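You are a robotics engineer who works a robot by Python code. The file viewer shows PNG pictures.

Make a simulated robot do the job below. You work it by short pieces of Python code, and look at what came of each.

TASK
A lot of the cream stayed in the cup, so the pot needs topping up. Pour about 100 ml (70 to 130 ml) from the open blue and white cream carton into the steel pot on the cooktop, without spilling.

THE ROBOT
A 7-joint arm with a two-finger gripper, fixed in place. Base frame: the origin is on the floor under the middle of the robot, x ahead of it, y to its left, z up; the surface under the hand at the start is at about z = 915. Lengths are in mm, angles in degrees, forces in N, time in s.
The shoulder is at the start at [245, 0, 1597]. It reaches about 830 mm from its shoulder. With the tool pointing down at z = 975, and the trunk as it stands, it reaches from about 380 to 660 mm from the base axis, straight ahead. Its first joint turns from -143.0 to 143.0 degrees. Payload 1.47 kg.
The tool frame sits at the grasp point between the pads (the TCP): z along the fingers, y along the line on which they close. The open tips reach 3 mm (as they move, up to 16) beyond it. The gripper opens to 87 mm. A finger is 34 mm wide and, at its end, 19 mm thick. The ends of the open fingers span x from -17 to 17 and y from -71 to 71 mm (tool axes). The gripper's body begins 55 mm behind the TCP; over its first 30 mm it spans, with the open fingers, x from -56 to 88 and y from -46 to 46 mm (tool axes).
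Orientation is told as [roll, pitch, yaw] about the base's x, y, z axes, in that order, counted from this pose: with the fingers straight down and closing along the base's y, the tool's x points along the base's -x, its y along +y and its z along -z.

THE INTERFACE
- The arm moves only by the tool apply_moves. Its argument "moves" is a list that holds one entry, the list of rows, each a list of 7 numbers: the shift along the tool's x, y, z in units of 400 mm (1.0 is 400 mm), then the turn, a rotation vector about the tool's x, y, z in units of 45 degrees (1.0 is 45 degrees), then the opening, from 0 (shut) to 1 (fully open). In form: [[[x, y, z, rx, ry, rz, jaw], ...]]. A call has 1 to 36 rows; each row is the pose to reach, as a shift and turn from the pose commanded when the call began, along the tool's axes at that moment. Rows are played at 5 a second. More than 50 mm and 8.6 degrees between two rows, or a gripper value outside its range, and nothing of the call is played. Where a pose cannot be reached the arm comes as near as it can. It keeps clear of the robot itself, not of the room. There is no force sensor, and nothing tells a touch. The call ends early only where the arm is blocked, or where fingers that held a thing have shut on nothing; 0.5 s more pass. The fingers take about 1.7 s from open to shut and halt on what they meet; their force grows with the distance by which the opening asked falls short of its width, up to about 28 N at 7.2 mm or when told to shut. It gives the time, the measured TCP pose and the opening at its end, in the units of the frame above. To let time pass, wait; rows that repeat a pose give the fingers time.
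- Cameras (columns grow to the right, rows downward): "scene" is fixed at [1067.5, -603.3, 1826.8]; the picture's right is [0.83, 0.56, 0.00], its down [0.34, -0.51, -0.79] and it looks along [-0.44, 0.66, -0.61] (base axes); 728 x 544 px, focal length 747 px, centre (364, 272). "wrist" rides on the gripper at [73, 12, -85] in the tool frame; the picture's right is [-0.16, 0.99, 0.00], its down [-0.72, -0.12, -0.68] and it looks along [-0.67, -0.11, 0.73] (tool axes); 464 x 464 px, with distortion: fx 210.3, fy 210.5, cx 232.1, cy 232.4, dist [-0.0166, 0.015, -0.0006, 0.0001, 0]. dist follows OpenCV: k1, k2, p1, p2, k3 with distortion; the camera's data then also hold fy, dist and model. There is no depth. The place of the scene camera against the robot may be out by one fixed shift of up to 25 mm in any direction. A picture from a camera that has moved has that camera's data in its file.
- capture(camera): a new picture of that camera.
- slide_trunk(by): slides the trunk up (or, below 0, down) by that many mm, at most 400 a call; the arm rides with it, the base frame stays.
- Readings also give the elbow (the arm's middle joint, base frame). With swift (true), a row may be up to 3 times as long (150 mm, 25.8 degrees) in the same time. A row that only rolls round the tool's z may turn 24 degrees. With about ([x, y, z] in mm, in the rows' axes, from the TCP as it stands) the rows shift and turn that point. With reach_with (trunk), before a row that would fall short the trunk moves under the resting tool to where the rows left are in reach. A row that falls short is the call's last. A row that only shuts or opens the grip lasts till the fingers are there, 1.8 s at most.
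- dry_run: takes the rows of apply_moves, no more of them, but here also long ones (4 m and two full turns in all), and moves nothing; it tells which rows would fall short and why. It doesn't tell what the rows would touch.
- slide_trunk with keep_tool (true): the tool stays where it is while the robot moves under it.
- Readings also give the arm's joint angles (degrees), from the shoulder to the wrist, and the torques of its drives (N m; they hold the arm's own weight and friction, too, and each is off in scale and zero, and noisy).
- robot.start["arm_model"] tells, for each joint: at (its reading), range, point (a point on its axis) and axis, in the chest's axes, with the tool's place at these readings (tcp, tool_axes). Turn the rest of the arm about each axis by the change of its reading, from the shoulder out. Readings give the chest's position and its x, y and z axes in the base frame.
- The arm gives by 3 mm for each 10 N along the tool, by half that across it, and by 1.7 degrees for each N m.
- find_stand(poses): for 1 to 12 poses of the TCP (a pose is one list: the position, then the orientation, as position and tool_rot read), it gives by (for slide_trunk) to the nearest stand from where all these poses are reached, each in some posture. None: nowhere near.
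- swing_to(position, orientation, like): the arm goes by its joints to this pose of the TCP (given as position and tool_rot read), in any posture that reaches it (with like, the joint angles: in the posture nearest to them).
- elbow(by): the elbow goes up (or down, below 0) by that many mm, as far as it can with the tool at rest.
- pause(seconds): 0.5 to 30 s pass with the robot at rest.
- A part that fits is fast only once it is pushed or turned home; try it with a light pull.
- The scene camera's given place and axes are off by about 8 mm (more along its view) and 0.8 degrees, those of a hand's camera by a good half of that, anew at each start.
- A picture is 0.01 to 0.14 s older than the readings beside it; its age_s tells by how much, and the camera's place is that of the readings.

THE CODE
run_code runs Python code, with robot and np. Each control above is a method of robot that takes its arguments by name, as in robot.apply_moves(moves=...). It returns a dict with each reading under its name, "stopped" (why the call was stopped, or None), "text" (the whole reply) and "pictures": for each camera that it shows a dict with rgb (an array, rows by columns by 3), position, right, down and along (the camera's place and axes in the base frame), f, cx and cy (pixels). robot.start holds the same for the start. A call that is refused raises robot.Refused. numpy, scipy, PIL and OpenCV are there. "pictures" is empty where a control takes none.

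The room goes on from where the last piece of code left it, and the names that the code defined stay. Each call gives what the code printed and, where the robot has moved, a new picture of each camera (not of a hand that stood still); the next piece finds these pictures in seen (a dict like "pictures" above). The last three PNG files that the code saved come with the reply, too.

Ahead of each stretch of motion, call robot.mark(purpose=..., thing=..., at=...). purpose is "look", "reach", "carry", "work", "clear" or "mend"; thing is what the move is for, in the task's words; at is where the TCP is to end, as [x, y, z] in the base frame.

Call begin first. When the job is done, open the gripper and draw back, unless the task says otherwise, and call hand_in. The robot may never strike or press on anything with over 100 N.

Request:
begin()

```text
The code runs in /workdir/runs/start0.
time_s: 0.0
position: [417.0, 429.4, 1301.1]
tool_rot: [0.1, 0.0, 0.0]
opening: 87.1
joint angles: [-27.5, 30.3, -27.2, 6.9, 0.9, -39.3, 82.4]
joint torques: [-0.4, 9.91, 1.86, 2.47, 0.05, 0.16, 0.04]
elbow: [396.0, 271.5, 1484.3]
trunk travel left (down, up): [-887.0, 353.0]
chest position: [0.0, -0.3, 1512.1]
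chest axes: [[1.0, 0.0004, 0.0], [-0.0004, 1.0, 0.0], [0.0, 0.0, 1.0]]
at 0 s; pictures: scene, wrist
```

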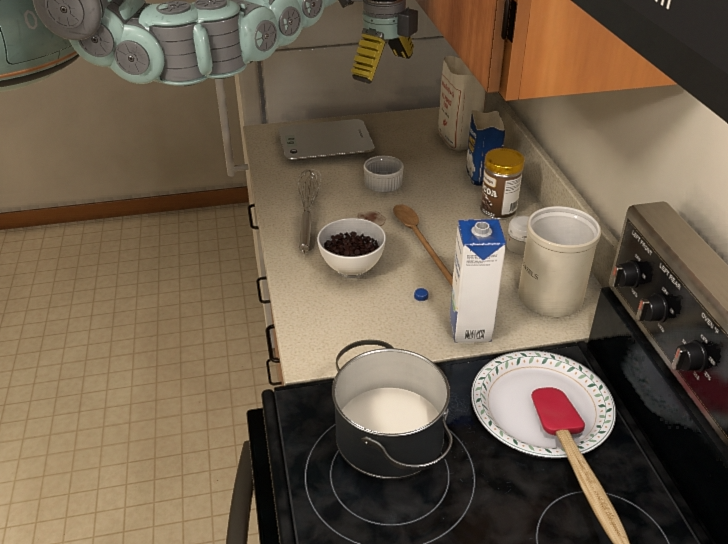

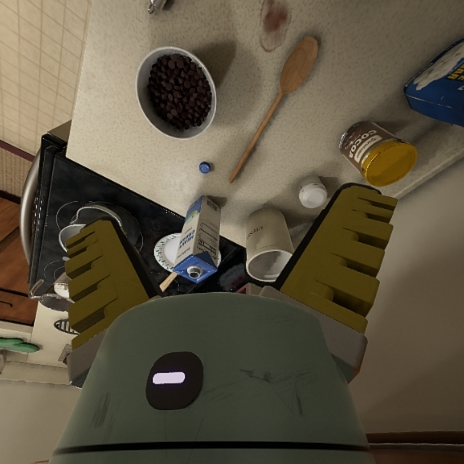

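```python
import numpy as np, cv2
from PIL import Image
s=robot.start
print(s.keys())
print(s['text'])
print(s['arm_model'])
for k,p in s['pictures'].items():
    print(k,{a:b for a,b in p.items() if a!='rgb'})
def crop(p,box,sc,name):
    im=Image.fromarray(p['rgb'] if isinstance(p,dict) else p).crop(box)
    im=im.resize((int(im.width*sc),int(im.height*sc)),Image.BICUBIC); im.save(name)
P0=s['pictures']
crop(P0['scene'],(420,195,540,355),7,'a.png')
crop(P0['scene'],(310,320,480,490),6,'b.png')
crop(P0['wrist'],(150,180,270,300),8,'c.png')
```

```text
dict_keys(['stopped', 'text', 'time_s', 'position', 'tool_rot', 'opening', 'joint angles', 'joint torques', 'elbow', 'trunk travel left (down, up)', 'chest position', 'chest axes', 'pictures', 'arm_model'])
time_s: 0.0
position: [417.0, 429.4, 1301.1]
tool_rot: [0.1, 0.0, 0.0]
opening: 87.1
joint angles: [-27.5, 30.3, -27.2, 6.9, 0.9, -39.3, 82.4]
joint torques: [-0.4, 9.91, 1.86, 2.47, 0.05, 0.16, 0.04]
elbow: [396.0, 271.5, 1484.3]
trunk travel left (down, up): [-887.0, 353.0]
chest position: [0.0, -0.3, 1512.1]
chest axes: [[1.0, 0.0004, 0.0], [-0.0004, 1.0, 0.0], [0.0, 0.0, 1.0]]
{'at': [-27.45, 30.32, -27.23, 6.88, 0.91, -39.34, 82.38], 'range': [[-141.0, 141.0], [-24.0, 37.0], [-36.0, 36.0], [-17.0, 37.0], [-164.0, 164.0], [-39.0, 39.0], [-172.0, 172.0]], 'point': [[245.0, 0.0, 85.0], [302.4, 29.8, -63.6], [371.2, 89.8, -62.1], [396.4, 270.9, -26.9], [402.0, 311.9, -4.8], [417.7, 429.3, -27.6], [417.7, 429.3, -87.6]], 'axis': [[0.0, 0.0, -1.0], [1.3831, -2.6621, 0.0], [0.0302, 0.0157, -1.9997], [3.9599, -0.5625, 0.0553], [0.1176, 0.8743, 0.4708], [2.9732, -0.3998, -0.0003], [0.0, 0.0011, -1.0]], 'slides': [False, False, False, False, False, False, False], 'tcp': [417.7, 429.5, -210.0], 'tool_axes': [[-1.0, 0.0007, 0.0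], [0.0007, 1.0, 0.0011], [0.0, 0.0011, -1.0]]}
scene {'position': array([1067.5, -603.3, 1826.8]), 'right': array([0.829 , 0.5593, 0.    ]), 'down': array([ 0.3424, -0.5076, -0.7906]), 'along': array([-0.4422,  0.6554, -0.6123]), 'f': 747.3, 'cx': 364.0, 'cy': 272.0, 'age_s': 0.029}
wrist {'position': array([ 345.3,  441.4, 1385.8]), 'right': array([1.588e-01, 9.873e-01, 5.000e-04]), 'down': array([ 0.7245, -0.1169,  0.6792]), 'along': array([ 0.6707, -0.1075, -0.7339]), 'f': 210.3, 'cx': 232.1, 'cy': 232.4, 'fy': 210.5, 'dist': array([-0.0166,  0.015 , -0.0006,  0.0001,  0.    ]), 'model': 'radial', 'age_s': 0.017}
at 0 s; pictures: a.png, b.png, c.png
```

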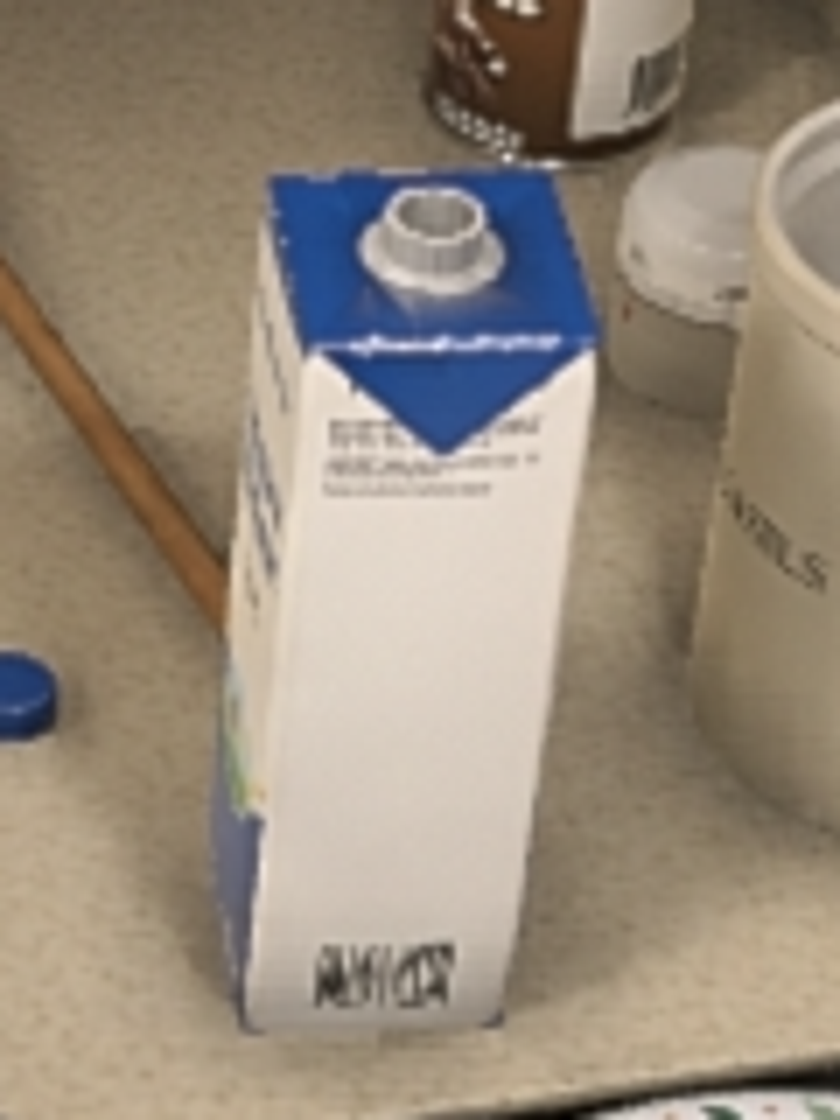

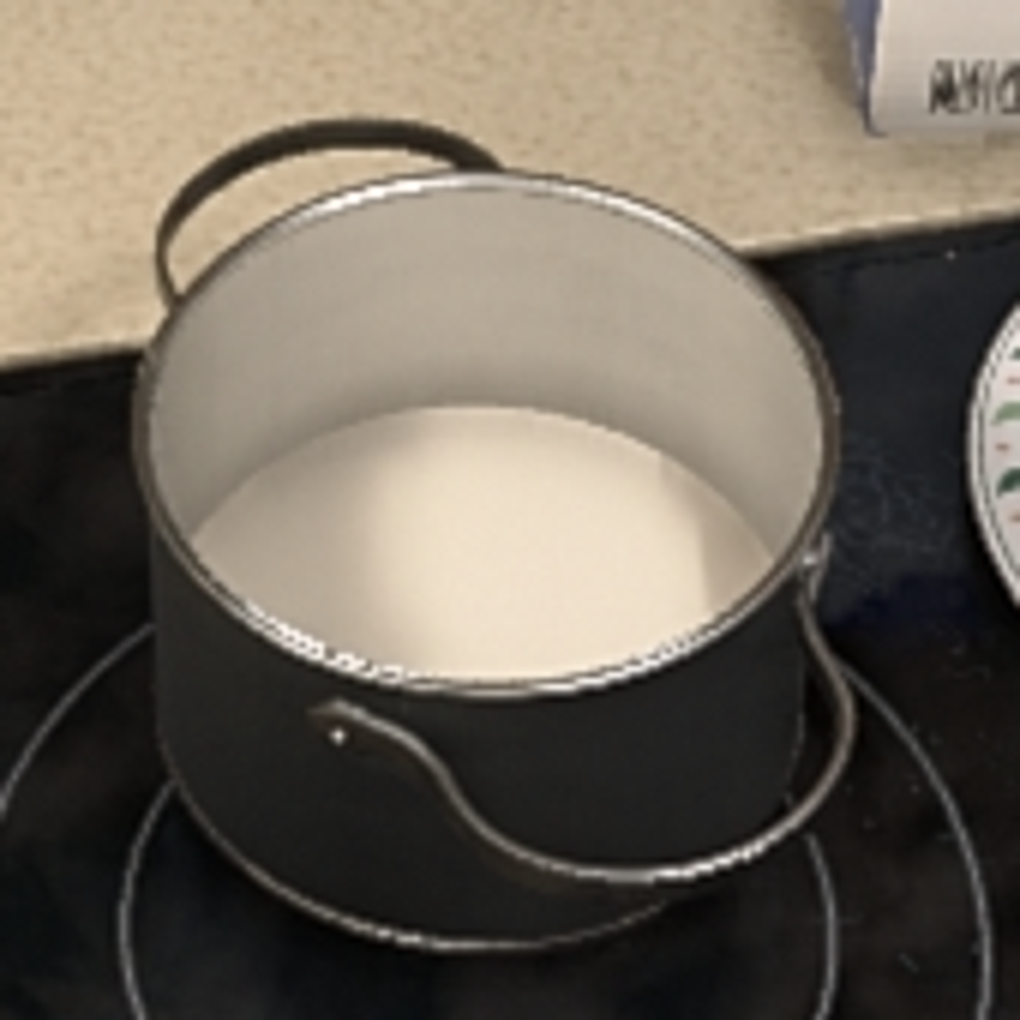

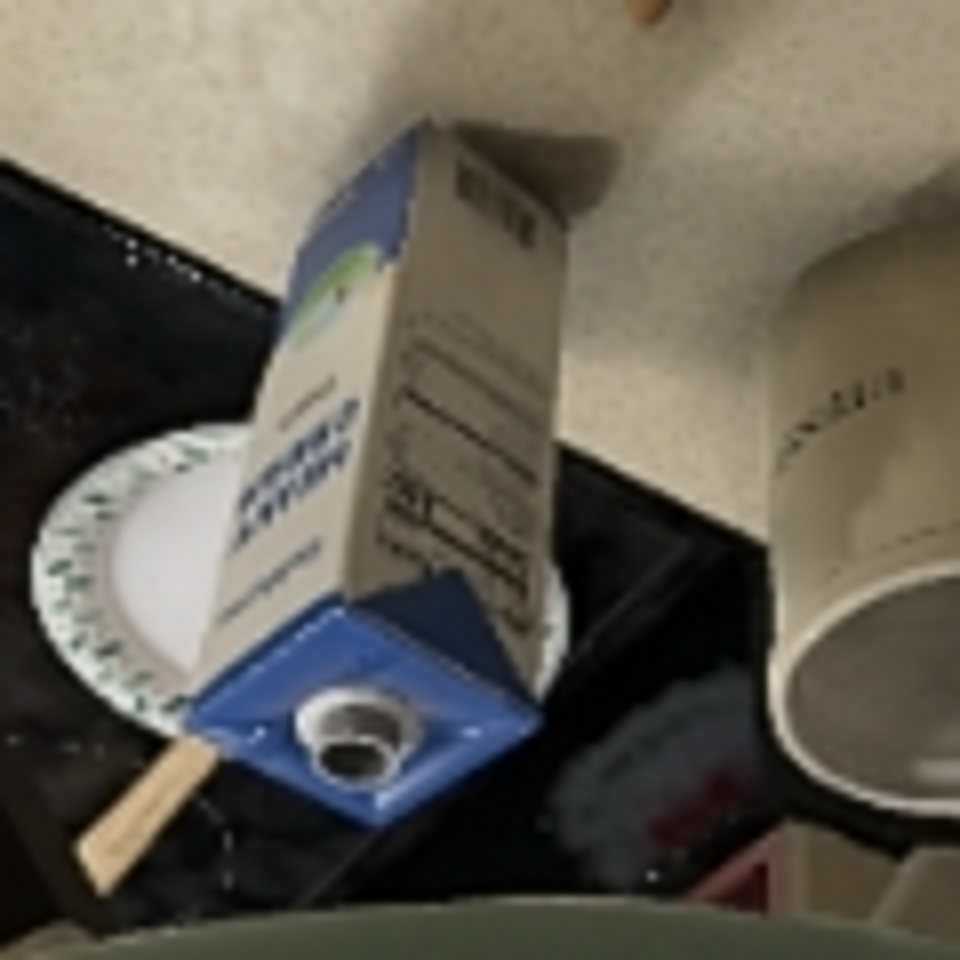

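```python
from scipy.spatial.transform import Rotation as Rot
from scipy.optimize import least_squares
np.set_printoptions(precision=1,suppress=True,linewidth=150)
def KD(p):
    K=np.array([[p['f'],0,p['cx']],[0,p.get('fy',p['f']),p['cy']],[0,0,1.]])
    D=np.array(p.get('dist',np.zeros(5)),float)
    return K,D
def ray(p,uv):
    K,D=KD(p)
    n=cv2.undistortPoints(np.array([[uv]],float),K,D)[0,0]
    d=p['right']*n[0]+p['down']*n[1]+p['along']
    return np.array(p['position'],float),d/np.linalg.norm(d)
def onz(p,uv,z):
    o,d=ray(p,uv); return o+d*(z-o[2])/d[2]
def proj(p,X):
    X=np.atleast_2d(np.array(X,float))-p['position']
    c=np.stack([X@p['right'],X@p['down'],X@p['along']],1)
    K,D=KD(p)
    return cv2.projectPoints(c,np.zeros(3),np.zeros(3),K,D)[0][:,0]
def tri(*obs):
    A=np.zeros((3,3));b=np.zeros(3);R=[]
    for p,uv in obs:
        o,d=ray(p,uv);M=np.eye(3)-np.outer(d,d);A+=M;b+=M@o;R.append((o,M))
    X=np.linalg.solve(A,b)
    return X,[round(float(np.linalg.norm(M@(X-o))),1) for o,M in R]
S=P0['scene'];W=P0['wrist']
sa=lambda x,y:(420+x/7-.5,195+y/7-.5)
wc=lambda x,y:(150+x/8-.5,180+y/8-.5)
sb=lambda x,y:(310+x/6-.5,320+y/6-.5)
pairs={'top back-left':(sa(270,177),wc(345,597)),'top back-right':(sa(555,172),wc(543,717)),'top front right':(sa(600,343),wc(375,828)),'top front left':(sa(305,350),wc(186,720)),'spout':(sa(435,213),wc(353,762)),'cap':((421,292),(205,167)),'spoonhead':((403,207),(309,40))}
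for k,(a,b) in pairs.items(): print(k,*tri((S,a),(W,b)))
print('bottom',onz(S,sa(243,1033),915),onz(S,sa(503,1026),915))
print('bottom w',onz(W,wc(425,120),915),onz(W,wc(570,215),915),onz(W,wc(300,245),915))
for z in (1000,1020,1040):
    print(z,[onz(S,sb(*q),z) for q in [(135,430),(838,430),(480,170),(490,700)]])
print('pot bottom',onz(S,sb(480,950),920))
for n,uv in {'counter corner near':(283,384),'counter far':(245,127),'counter/stove r':(588,338),'crock bottom':(552,316),'bowl bottom':(352,276),'plate':(543,404),'wall counter':(600,285),'stove front':(262,410),'stove front2':(278,540)}.items(): print(n,onz(S,uv,915))
crop(S,(0,0,728,544),2,'a.png'); crop(W,(0,0,464,464),2.5,'b.png')
```

```text
top back-left [ 618.3  330.3 1138.6] [5.8, 5.8]
top back-right [ 672.8  365.8 1138. ] [8.6, 8.6]
top front right [ 711.5  311.6 1137.3] [7.3, 7.3]
top front left [ 657.1  277.5 1136.2] [4.6, 4.6]
spout [ 664.5  320.8 1150.2] [6.7, 6.7]
cap [548.3 350.2 941.5] [3.8, 3.8]
spoonhead [372.9 562.  952.4] [8.0, 8.0]
bottom [655.7 293.7 915. ] [709.3 333.  915. ]
bottom w [630.1 317.7 915. ] [674.9 357.2 915. ] [672.4 262.  915. ]
1000 [array([ 593.7,   13.1, 1000. ]), array([ 739.3,  111.3, 1000. ]), array([ 614.8,  140.5, 1000. ]), array([ 713.2,   -9.8, 1000. ])]
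1020 [array([ 605.2,   -1.8, 1020. ]), array([ 747.2,   94. , 1020. ]), array([ 625.8,  122.5, 1020. ]), array([ 721.7,  -24.1, 1020. ])]
1040 [array([ 616.7,  -16.7, 1040. ]), array([ 755.2,   76.8, 1040. ]), array([ 636.7,  104.5, 1040. ]), array([ 730.3,  -38.5, 1040. ])]
pot bottom [718.3 -19.2 920. ]
counter corner near [467.7  43.9 915. ]
counter far [-205.4  717.7  915. ]
counter/stove r [849.  436.9 915. ]
crock bottom [772.1 457.1 915. ]
bowl bottom [396.5 348.7 915. ]
plate [845.4 245.2 915. ]
wall counter [813.4 595.6 915. ]
stove front [475.8 -19.7 915. ]
stove front2 [ 645.3 -187.   915. ]
at 0 s; pictures: a.png, b.png
```

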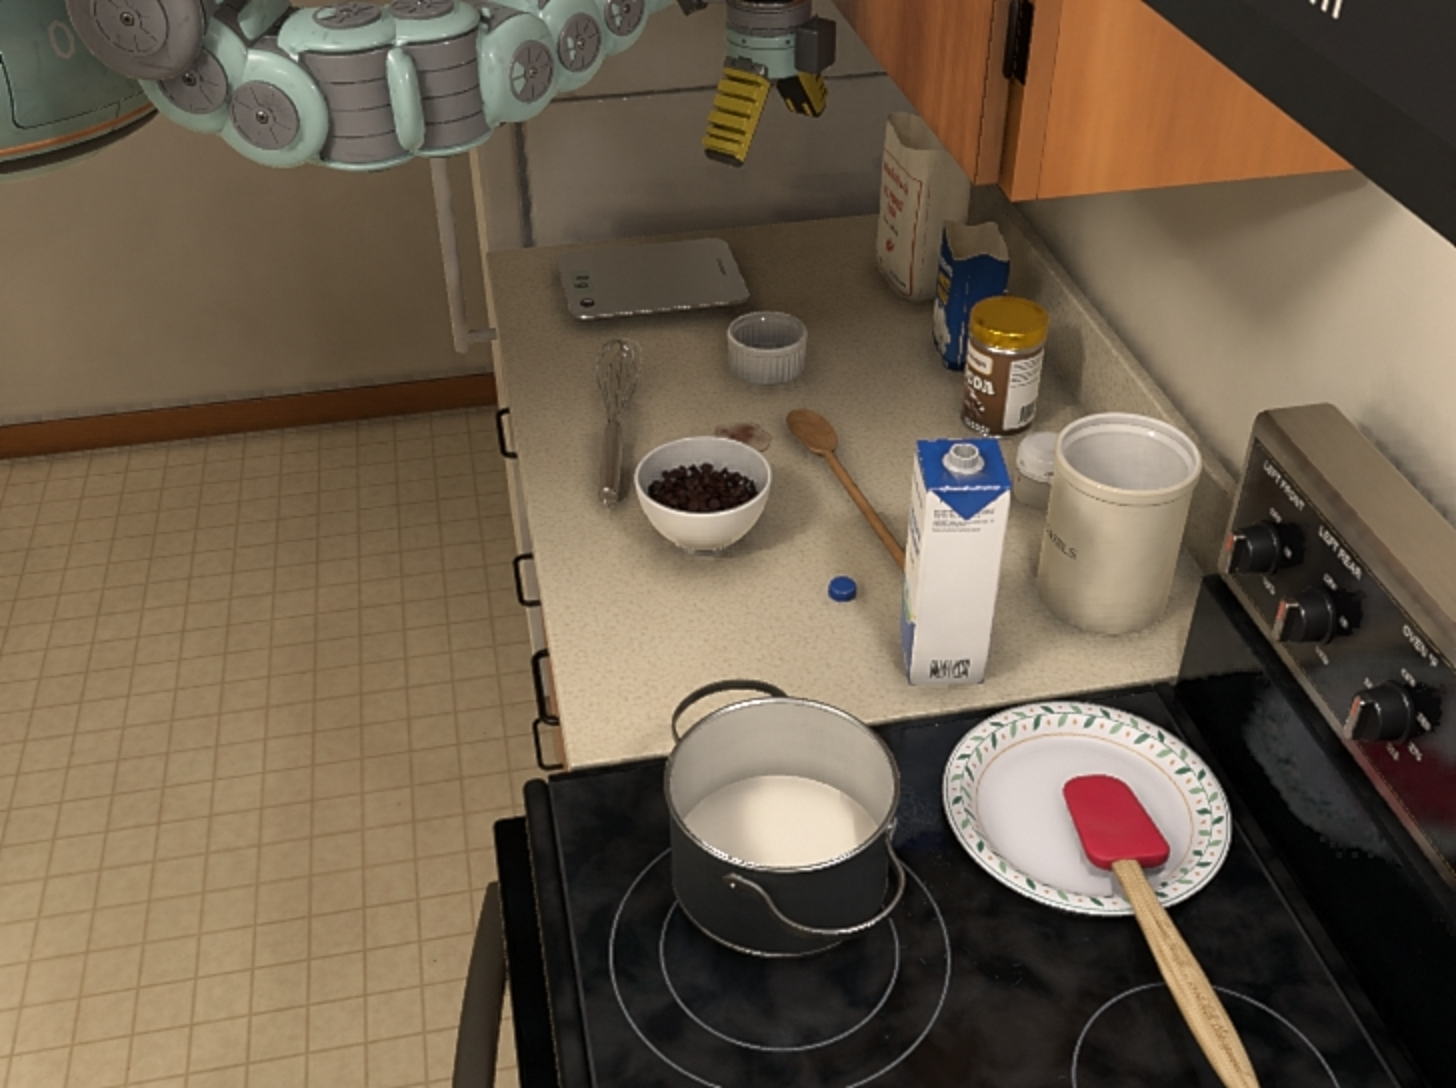

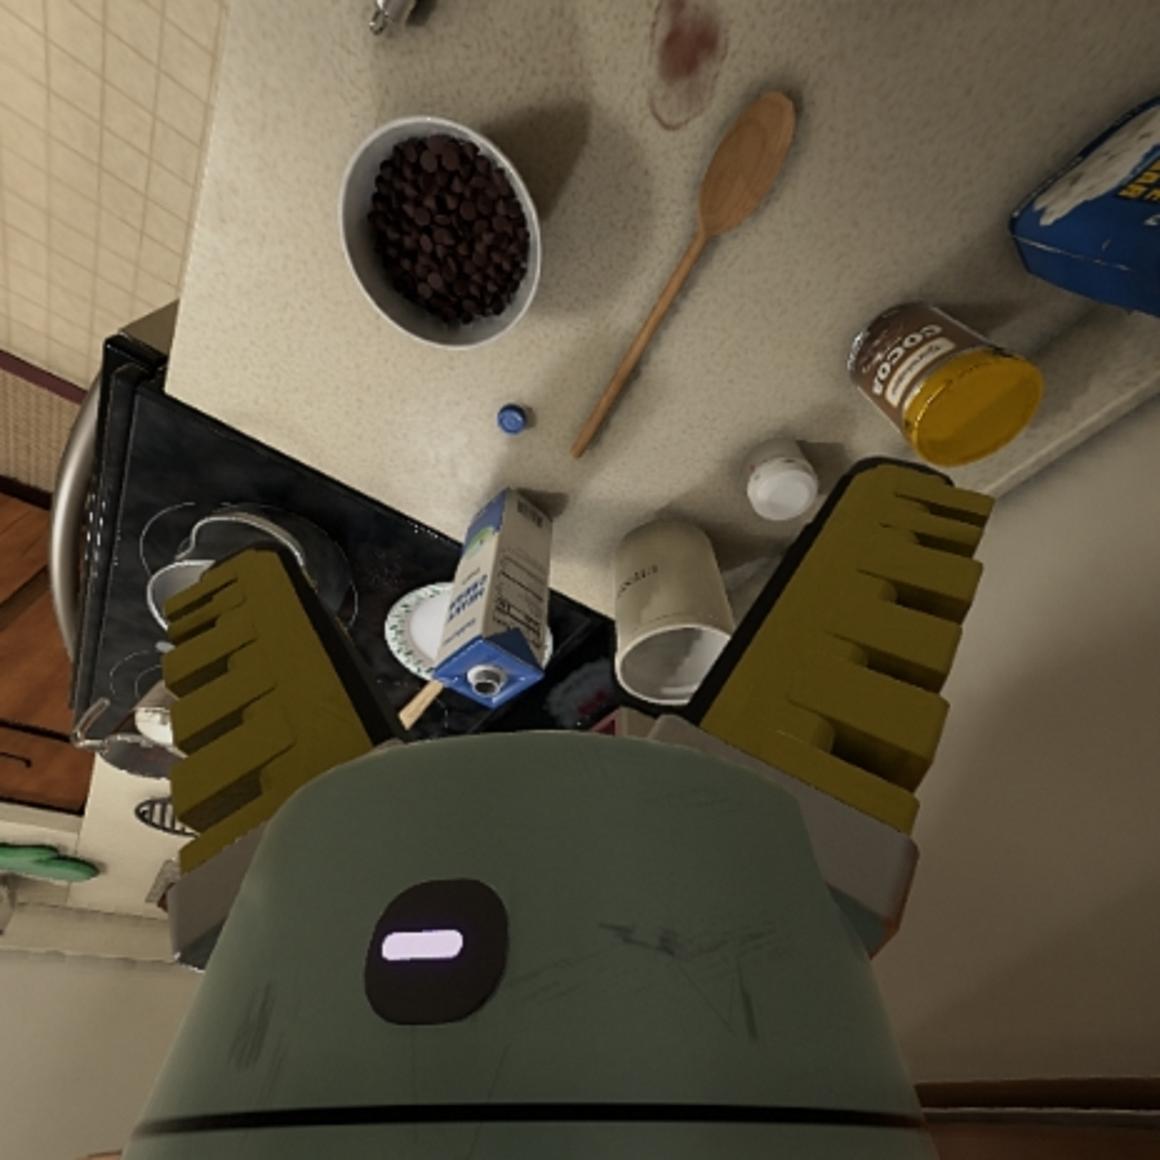

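```python
R0=np.diag([-1.,1,-1])
def Rof(rpy): return Rot.from_euler('xyz',rpy,degrees=True).as_matrix()@R0
def rpyof(R): return Rot.from_matrix(R@R0.T).as_euler('xyz',degrees=True)
Rt=Rof(s['tool_rot']);pt=np.array(s['position'])
Wt=dict(W);Wt['position']=Rt.T@(W['position']-pt)
for k in('right','down','along'):Wt[k]=Rt.T@W[k]
print({k:np.round(Wt[k],3).tolist() for k in('position','right','down','along')})
def onx(uv,x):
    o,d=ray(Wt,uv);return o+d*(x-o[0])/d[0]
for n,q in {'R pad base':(688,715),'R pad mid':(770,585),'R pad tip':(845,475),'R tip2':(875,458),'R tip3':(935,465),'R tip outer':(993,497),'R outer base':(918,825),'L pad base':(402,735),'L pad tip':(285,555),'L tip2':(250,548),'L outer tip':(165,600),'L outer base':(182,845)}.items():
    print(n,onx((q[0]/2.5-.5,q[1]/2.5-.5),17))
crop(S,(335,0,435,100),9,'a.png'); crop(W,(250,165,420,385),5,'b.png'); crop(W,(50,200,190,400),5,'c.png')
```

```text
{'position': [71.7, 12.148, -84.679], 'right': [-0.159, 0.987, 0.001], 'down': [-0.724, -0.116, -0.679], 'along': [-0.671, -0.109, 0.734]}
R pad base [ 17.  16. -50.]
R pad mid [ 17.   30.5 -30.1]
R pad tip [17.  49.5 -5.4]
R tip2 [17.  56.  -1.4]
R tip3 [17. 64. -6.]
R tip outer [ 17.   67.5 -16.5]
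R outer base [ 17.   35.5 -64. ]
L pad base [ 17.  -19.6 -49.3]
L pad tip [ 17.  -54.5  -7.3]
L tip2 [ 17.  -63.8  -3.4]
L outer tip [ 17.  -74.2 -16.5]
L outer base [ 17.  -43.  -61.2]
at 0 s; pictures: a.png, b.png, c.png
```

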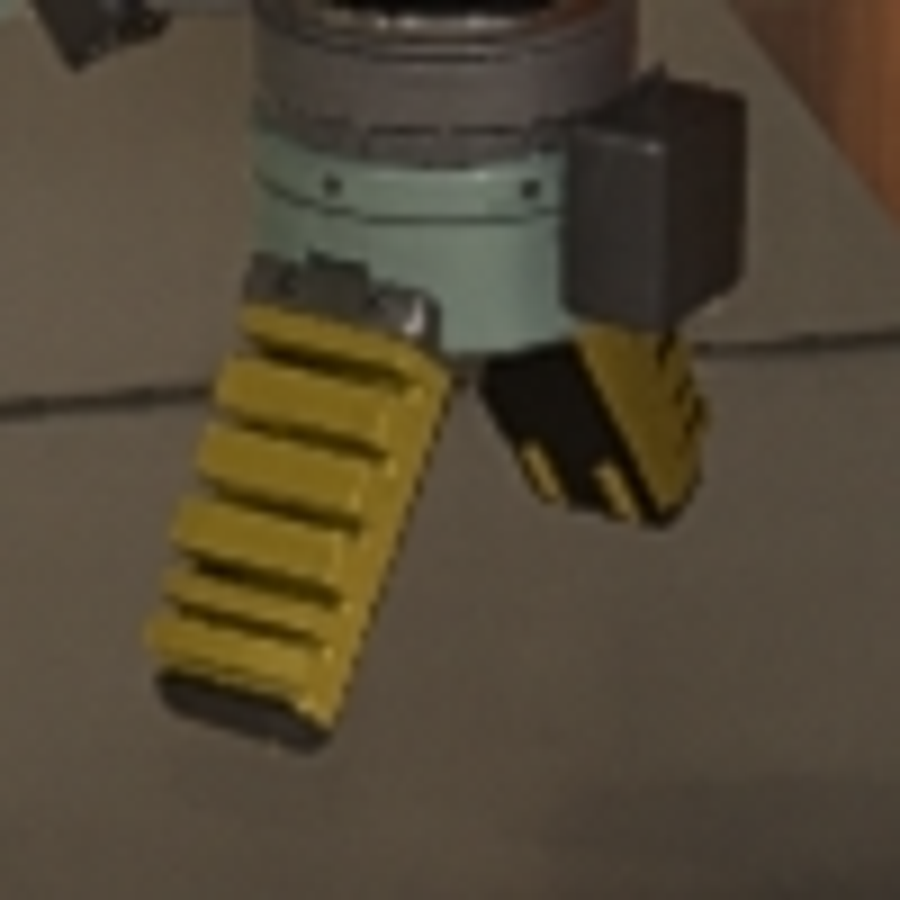

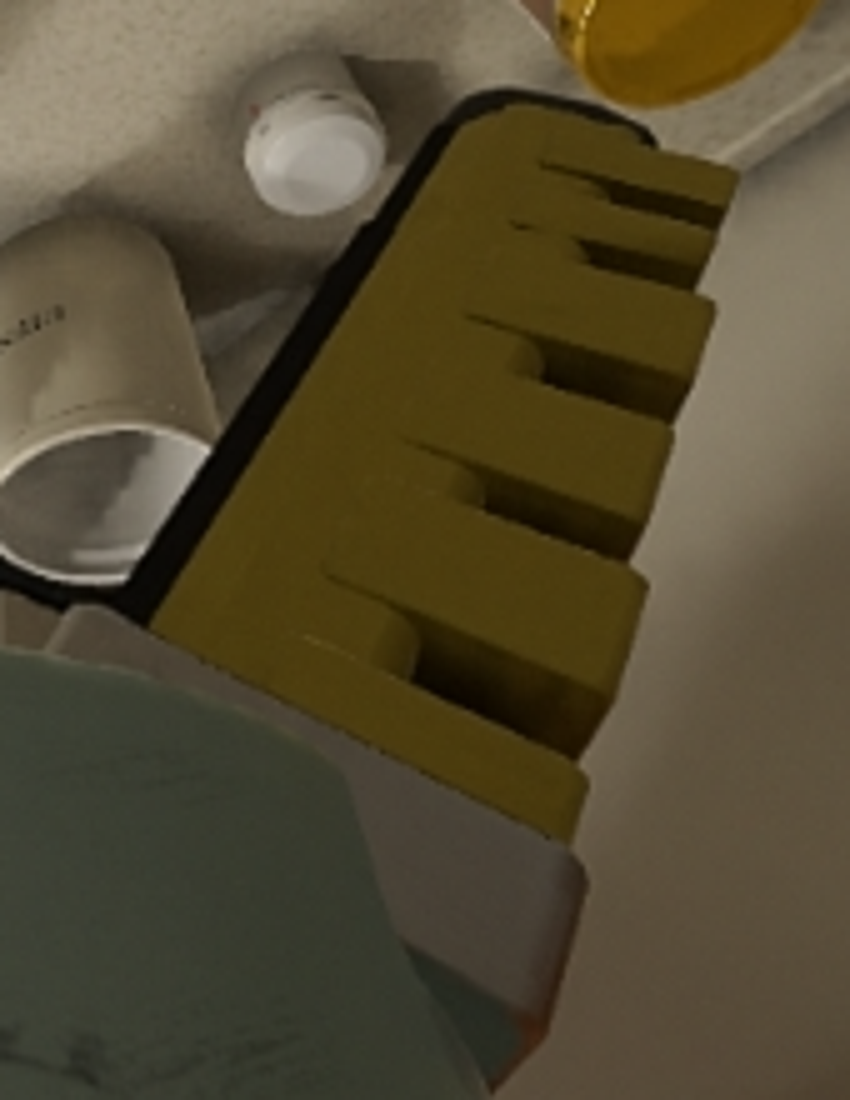

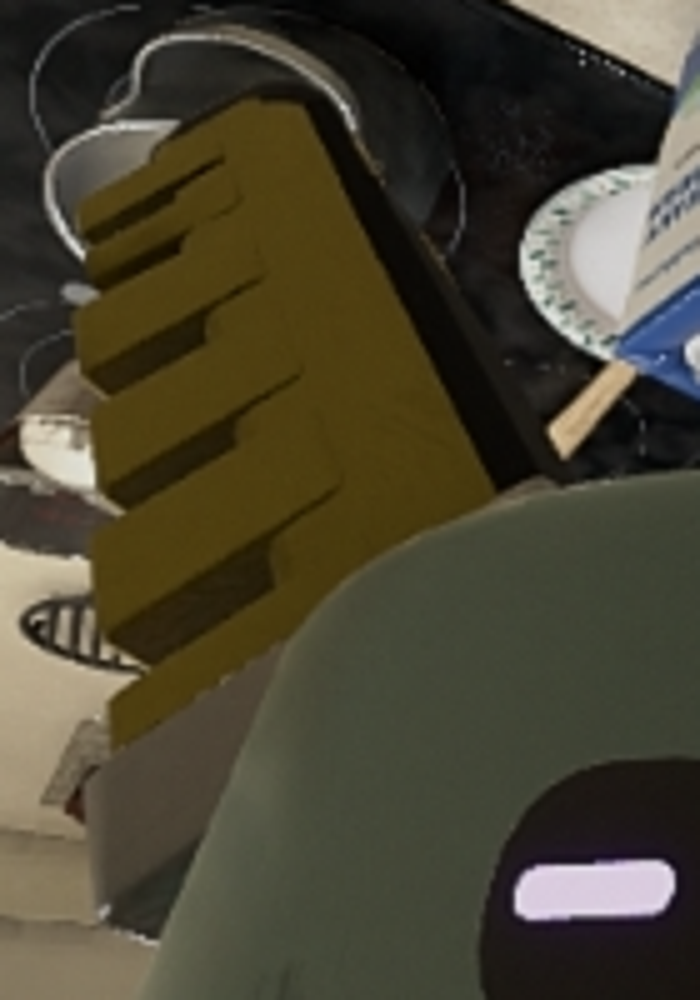

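```python
from PIL import ImageDraw
def gcrop(p,box,sc,name,step=10,pts=None,lines=None):
    im=Image.fromarray(p['rgb']).crop(box)
    im=im.resize((int(im.width*sc),int(im.height*sc)),Image.BICUBIC)
    d=ImageDraw.Draw(im)
    f=lambda u,v:((u+.5-box[0])*sc,(v+.5-box[1])*sc)
    if pts is not None:
        for u,v in pts:
            x,y=f(u,v);d.ellipse([x-2,y-2,x+2,y+2],fill=(255,0,0))
    if lines is not None:
        for L in lines: d.line([f(*q) for q in L],fill=(255,0,0),width=1)
    im.save(name)
gcrop(S,(280,160,450,310),6,'a.png')
gcrop(S,(460,130,620,330),5,'b.png')
gcrop(W,(120,0,340,200),5,'c.png')
```

```text
at 0 s; pictures: a.png, b.png, c.png
```

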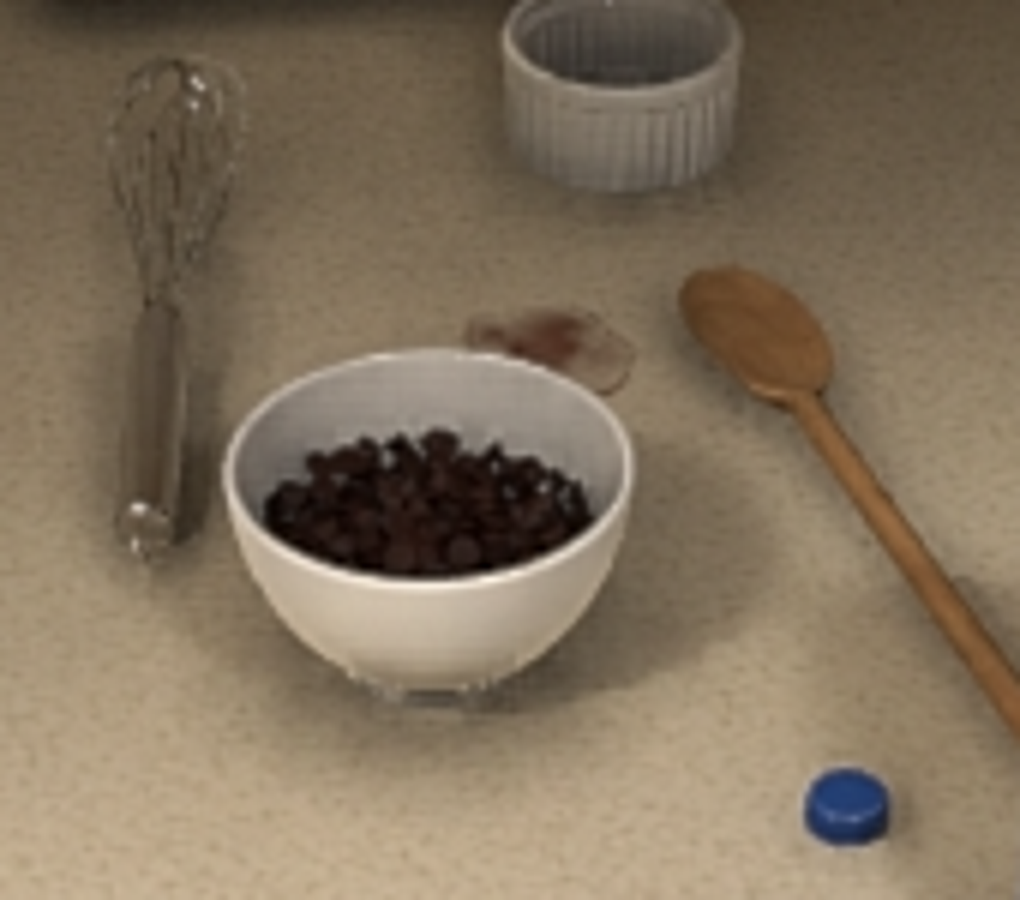

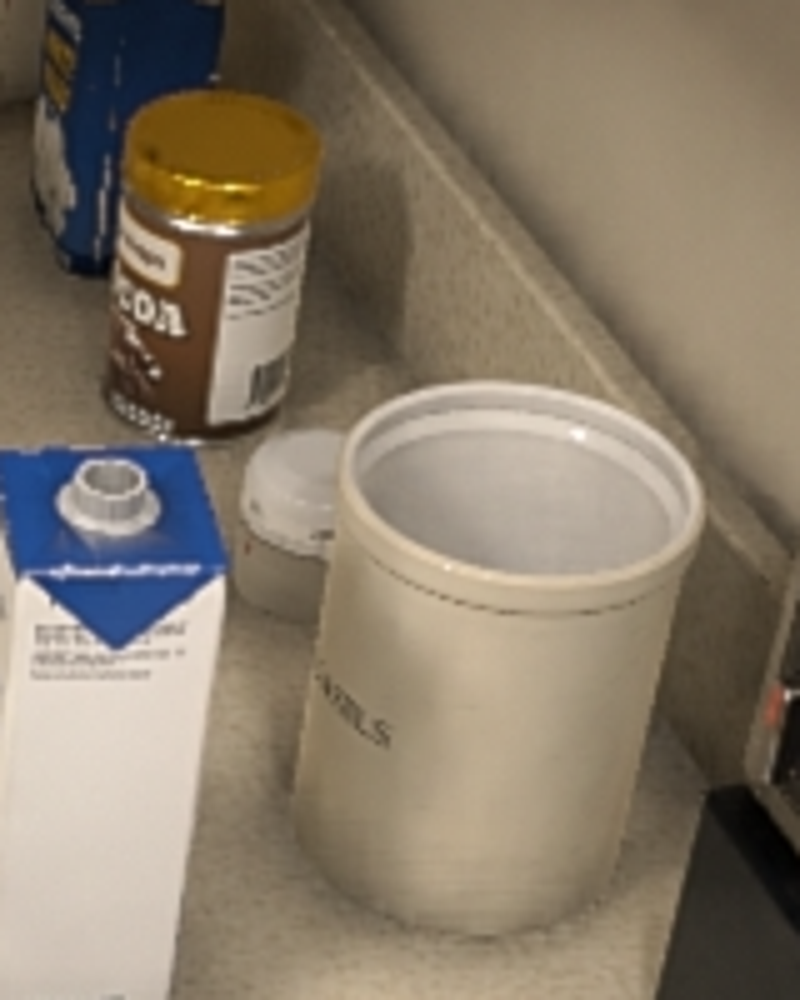

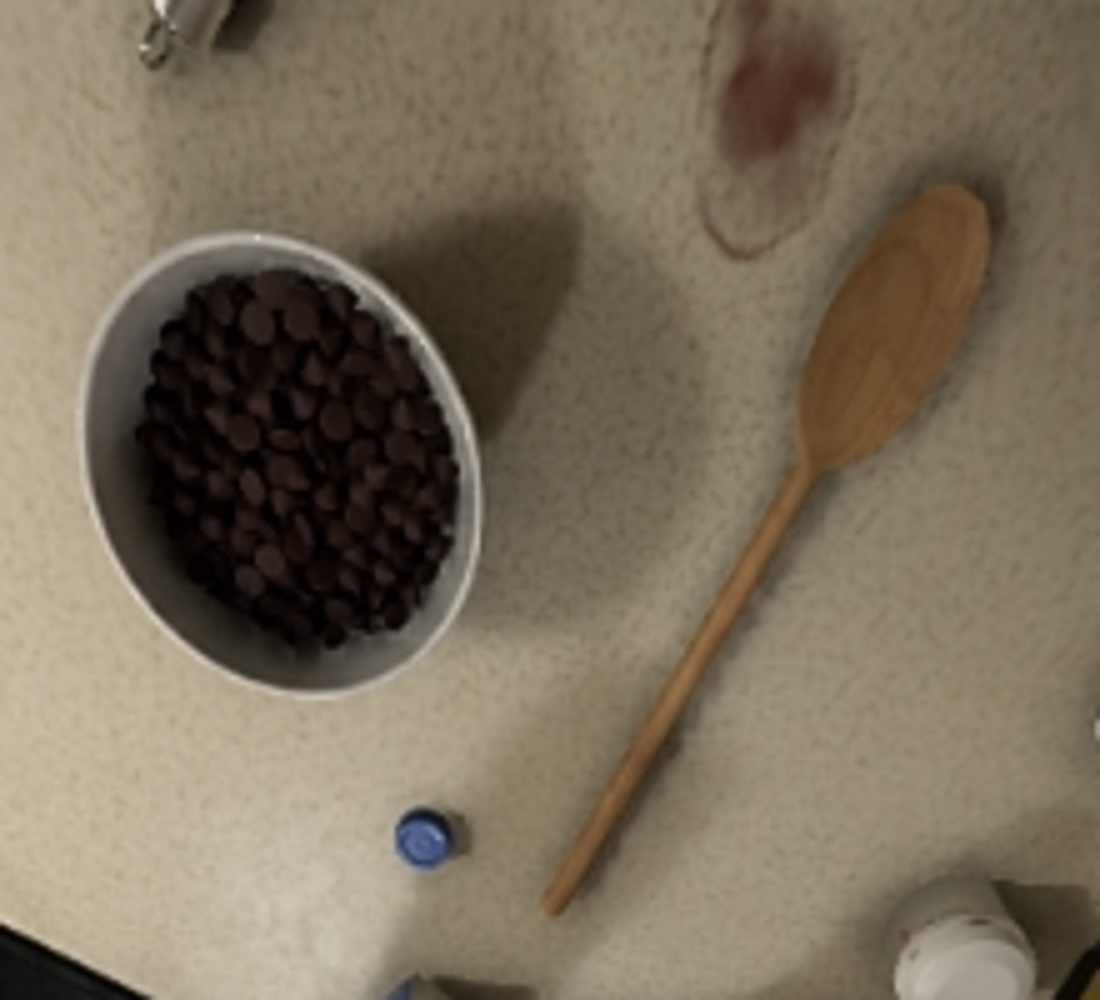

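```python
mk=lambda x0,y0,sc:(lambda x,y:(x0+x/sc-.5,y0+y/sc-.5))
s1=mk(280,160,6);s2=mk(460,130,5);w1=mk(120,0,5);w2=mk(0,0,2.5);s0=mk(0,0,2);sf=mk(335,0,9)
def adj(p,dp,dr):
    q=dict(p);Rr=Rot.from_rotvec(np.radians(dr)).as_matrix()
    q['position']=np.array(p['position'])+dp
    for k in('right','down','along'):q[k]=Rr@p[k]
    return q
def adjw(p,x):
    Rc=np.stack([p['right'],p['down'],p['along']],1)
    return adj(p,Rc@x[:3],Rc@x[3:6])
LM={'cap':(s1(847,793),w1(421,843),None),'stain':(s1(548,337),w1(778,100),915),'neck':(s1(803,396),w1(809,468),None),'spoontip':(s1(708,268),w1(962,187),None),'whisk':(s1(143,557),w1(150,65),None),'cocoa':(s2(225,140),w2(975,412),None),'shaker':(s2(312,462),mk(250,165,5)(322,170),None),'corner':(s0(567,768),w2(163,392),915)}
def carton(c):
    cx,cy,yaw,a,b,h=c[:6]
    u=np.array([np.cos(np.radians(yaw)),np.sin(np.radians(yaw)),0]);v=np.array([-u[1],u[0],0]);o=np.array([cx,cy,915.])
    return lambda i,j,k:o+u*i*a/2+v*j*b/2+np.array([0,0,k*h])
CO=[('S',(-1,1,1),sa(270,177)),('S',(1,1,1),sa(555,172)),('S',(1,-1,1),sa(600,343)),('S',(-1,-1,1),sa(305,350)),('S',(-1,-1,0),sa(243,1035)),('S',(1,-1,0),sa(505,1027)),
('W',(-1,1,1),wc(345,597)),('W',(1,1,1),wc(543,717)),('W',(1,-1,1),wc(375,828)),('W',(-1,-1,1),wc(186,720)),('W',(-1,1,0),wc(427,118)),('W',(1,1,0),wc(570,217))]
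def res(x):
    Sx=adj(S,x[:3],x[3:6]);Wx=adjw(W,x[6:12]);C=carton(x[12:18]);r=[]
    r+=list(x[:3]/16)+list(x[3:6]/.6)+list(x[6:9]/3.5)+list(x[9:12]/.35)
    for cam,ijk,uv in CO: r+=list((proj(Sx if cam=='S' else Wx,C(*ijk))[0]-uv)/.6)
    for i,(k,(a,b,z)) in enumerate(LM.items()):
        X=x[18+3*i:21+3*i]
        r+=list((proj(Sx,X)[0]-a)/.8)+list((proj(Wx,X)[0]-b)/.8)
        if z: r.append((X[2]-z)/1.5)
    return np.array(r)
x0=np.r_[np.zeros(12),665,320,34,65,65,210,np.concatenate([tri((S,a),(W,b))[0] for a,b,z in LM.values()])]
f=least_squares(res,x0);x=f.x
print(np.round(x[:12],2).tolist(),x[12:18],f.cost);print(res(x))
for i,k in enumerate(LM):print(k,x[18+3*i:21+3*i])
print(np.sqrt(np.diag(np.linalg.inv(f.jac.T@f.jac)))[:18])
Sx=adj(S,x[:3],x[3:6]);Wx=adjw(W,x[6:12])
print('spout',tri((Sx,sa(435,213)),(Wx,wc(353,762))))
fp=[pt+Rt@np.array(q) for q in [(17,-71,-13),(-17,-71,-13),(17,-60,3),(-17,-60,3),(17,60,3),(-17,60,3),(-17,71,-13),(-17,-18,-47)]]
gcrop(S,(335,0,435,100),9,'a.png',pts=proj(Sx,fp))
```

```text
[-3.1, 4.35, -14.95, -0.59, -0.15, -0.25, -0.18, 1.51, -1.37, -0.19, 0.08, -0.04] [677.2 311.3  35.4  64.9  66.9 210. ] 11.107605774078799
[-0.2  0.3 -0.9 -1.  -0.2 -0.4 -0.1  0.4 -0.4 -0.5  0.2 -0.1  0.2  0.2 -1.3  0.2  0.1 -0.1  1.  -0.4 -0.3  0.  -0.3  0.6 -0.4  0.4  0.3  0.3  0.7
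 -1.1 -1.2 -0.1  0.8 -1.   0.9  2.2 -0.3  0.1  0.3  0.2  0.5  0.2 -0.2 -0.3  0.2  0.  -0.  -0.  -0.  -0.2  0.   0.1  0.1 -0.3 -0.1  0.1  0.1 -0.2
  0.2  0.2  0.2  0.9 -0.7 -0.9 -1.   0.4 -0.3 -0.6  0.2 -0.5]
cap [558.2 340.8 924.8]
stain [337.  511.6 915.3]
neck [435.9 520.6 922.9]
spoontip [366.7 569.  924.2]
whisk [300.3 320.8 922. ]
cocoa [ 549.5  687.6 1039.6]
shaker [645.6 584.7 975.9]
corner [483.7  27.3 914.3]
[8.7 8.8 7.5 0.2 0.2 0.3 3.4 3.1 3.3 0.3 0.3 0.2 4.8 4.1 0.6 0.8 1.2 1.6]
spout (array([ 677.2,  310.6, 1138. ]), [0.2, 0.2])
at 0 s; pictures: a.png
```

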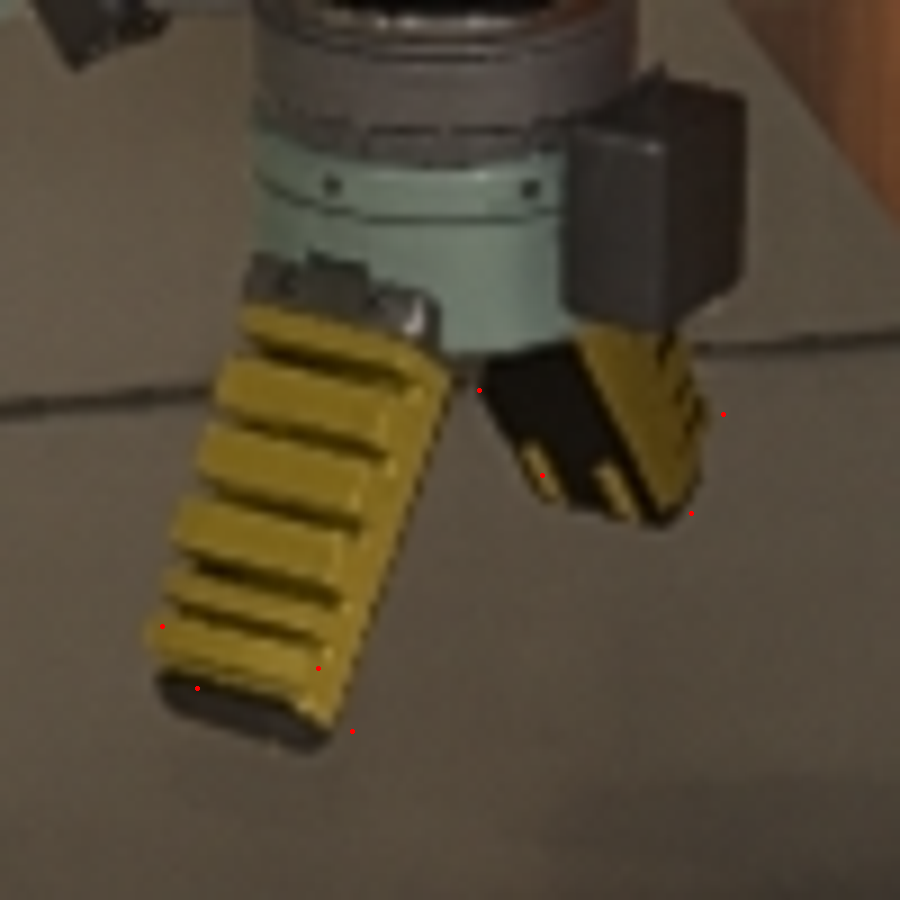

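```python
rim_out=[sb(*q) for q in [(133,430),(150,352),(200,282),(300,210),(400,176),(500,169),(600,184),(700,228),(790,308),(839,420),(820,530),(740,630),(640,682),(500,704),(400,692),(300,660),(200,580),(152,505)]]
bot=[sb(*q) for q in [(165,765),(200,825),(260,885),(340,928),(420,948),(500,952),(580,940),(650,915)]]
liq=[sb(*q) for q in [(195,538),(240,490),(300,445),(380,414),(460,404),(540,411),(620,437),(700,482),(760,543)]]
def cfit(cam,uvs,z):
    Q=np.array([onz(cam,u,z)[:2] for u in uvs])
    f=least_squares(lambda c:np.linalg.norm(Q-c[:2],axis=1)-c[2],np.r_[Q.mean(0),80]);return f.x,round(np.std(f.fun),2)
for z in(1020,1030,1040,1050):print('rim',z,*cfit(Sx,rim_out,z))
for z in(915,925,935):print('bot',z,*cfit(Sx,bot,z))
for z in(925,935,945,955):print('liq',z,*cfit(Sx,liq,z))
def Rside(yaw,roll=0,pitch=0,up=True):
    y=np.radians(yaw);z=np.array([np.cos(y),np.sin(y),0]);xx=np.array([0,0,1. if up else -1.]);R=np.stack([xx,np.cross(z,xx),z],1)
    left=np.array([-z[1],z[0],0])
    return Rot.from_rotvec(z*np.radians(roll)).as_matrix()@Rot.from_rotvec(left*np.radians(pitch)).as_matrix()@R
import warnings;warnings.filterwarnings('ignore')
AM=s['arm_model']
def fk(q,chz=1512.1,full=False):
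    R=np.eye(3);t=np.zeros(3);pts=[]
    for i in range(7):
        a=np.array(AM['axis'][i]);p=np.array(AM['point'][i]);pts.append(R@p+t+[0,0,chz])
        Ri=Rot.from_rotvec(a*np.radians(q[i]-AM['at'][i])).as_matrix()
        t=R@(p-Ri@p)+t;R=R@Ri
    P=R@np.array(AM['tcp'])+t+[0,0,chz];RR=R@np.array(AM['tool_axes']).T
    return (P,RR,np.array(pts)) if full else (P,RR)
rng=np.array(AM['range'])
def ik(P,R,q0,chz=1512.1,w=.02):
    sc=np.array([np.linalg.norm(a) for a in AM['axis']])
    def r(q):
        p,RR=fk(q,chz);return np.r_[p-P,Rot.from_matrix(RR@R.T).as_rotvec()*200,w*(q-q0)*sc]
    f=least_squares(r,np.clip(q0,rng[:,0]+.01,rng[:,1]-.01),bounds=(rng[:,0],rng[:,1]));return f.x,np.linalg.norm(f.fun[:6])
q0=np.array(s['joint angles'])
u=np.array([np.cos(np.radians(35.4)),np.sin(np.radians(35.4)),0])
G=np.array([677,311,1030.])-u*30
for up in(True,False):
    print('up',up,rpyof(Rside(35.4,up=up)))
    for chz in(1512,1400,1300,1200,1100,1000):
        q,e=ik(G,Rside(35.4,up=up),q0,chz);print(chz,q,round(e,1),fk(q,chz,True)[2][[1,3,5]].ravel())
    print(robot.find_stand(poses=[list(G)+list(rpyof(Rside(35.4,up=up)))])['text'])
```

```text
rim 1020 [687.4  28.9  84.2] 0.79
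rim 1030 [692.2  20.9  83.1] 0.78
rim 1040 [696.9  13.   82.1] 0.77
rim 1050 [701.7   5.1  81. ] 0.76
bot 915 [682.2  33.9  81.3] 0.15
bot 925 [686.4  26.8  80.4] 0.15
bot 935 [690.7  19.8  79.5] 0.15
liq 925 [679.5  40.   79.4] 0.53
liq 935 [683.8  32.8  78.5] 0.52
liq 945 [688.1  25.6  77.6] 0.52
liq 955 [692.5  18.4  76.7] 0.51
up True [144.6  90.    0. ]
1512 [-26.4   8.6  -4.    8.5  -1.7   7.3 172. ] 47.6 [ 302.9   28.8 1448.4  414.6  137.  1220.1  480.3  192.  1085.2]
1400 [  4.9   2.9 -14.4   4.1 139.8 -17.5  -6.3] 0.1 [ 309.4   -5.5 1336.4  389.1   97.7 1094.9  503.8  187.9 1030. ]
1300 [ 76.4 -14.3 -22.5   1.6  52.8 -12.3 -10.3] 0.2 [ 260.2  -62.9 1236.4  377.7   93.  1053.4  504.   188.  1029.8]
1200 [141.  -22.    4.5  -3.2  40.3  -5.6 -43.1] 7.4 [ 194.7  -40.7 1136.4  371.1  111.6  996.5  509.6  186.6 1023.5]
1100 [-14.5  13.6 -36.   35.6 -28.1 -29.8 125.7] 0.0 [ 307.6   16.2 1036.4  375.   235.9  948.4  503.9  188.  1030. ]
1000 [-14.   22.8 -34.9  33.5 -44.6 -33.9 140.6] 0.0 [ 307.8   15.6  936.4  409.9  240.5  911.9  503.9  188.  1030.1]
by: -200.0
up False [ 35.4 -90.    0. ]
1512 [-27.5   8.6  -3.2   8.6 -10.3   7.4   3.1] 44.7 [ 302.4   29.8 1448.4  414.1  135.5 1219.2  487.8  178.7 1084.1]
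1400 [-35.8   5.6  -2.8  18.9 -38.6  -1.1  33.3] 0.0 [ 297.4   37.8 1336.4  364.3  134.5 1086.8  503.9  188.  1030.1]
1300 [ -19.3    4.8  -19.8   18.1 -133.4    1.6   95.2] 0.1 [ 306.    21.4 1236.4  344.3  181.6 1022.1  503.9  188.  1029.9]
1200 [ 15.9  31.3 -36.  -11.8  28.3  16.  -15.8] 0.0 [ 307.2  -17.7 1136.4  497.9  131.6 1179.6  503.9  187.9 1030.1]
1100 [-22.9  15.1 -21.1  37.  -18.2 -33.8 -33.4] 0.1 [ 304.6   25.1 1036.4  417.2  229.5  902.5  504.   188.  1030.1]
1000 [-24.6  23.3 -18.5  35.4 -27.1 -39.  -26.2] 0.1 [ 303.8   26.9  936.4  460.   243.3  886.7  504.   187.9 1030.1]
by: -200.0
at 0 s; pictures: scene, wrist
```

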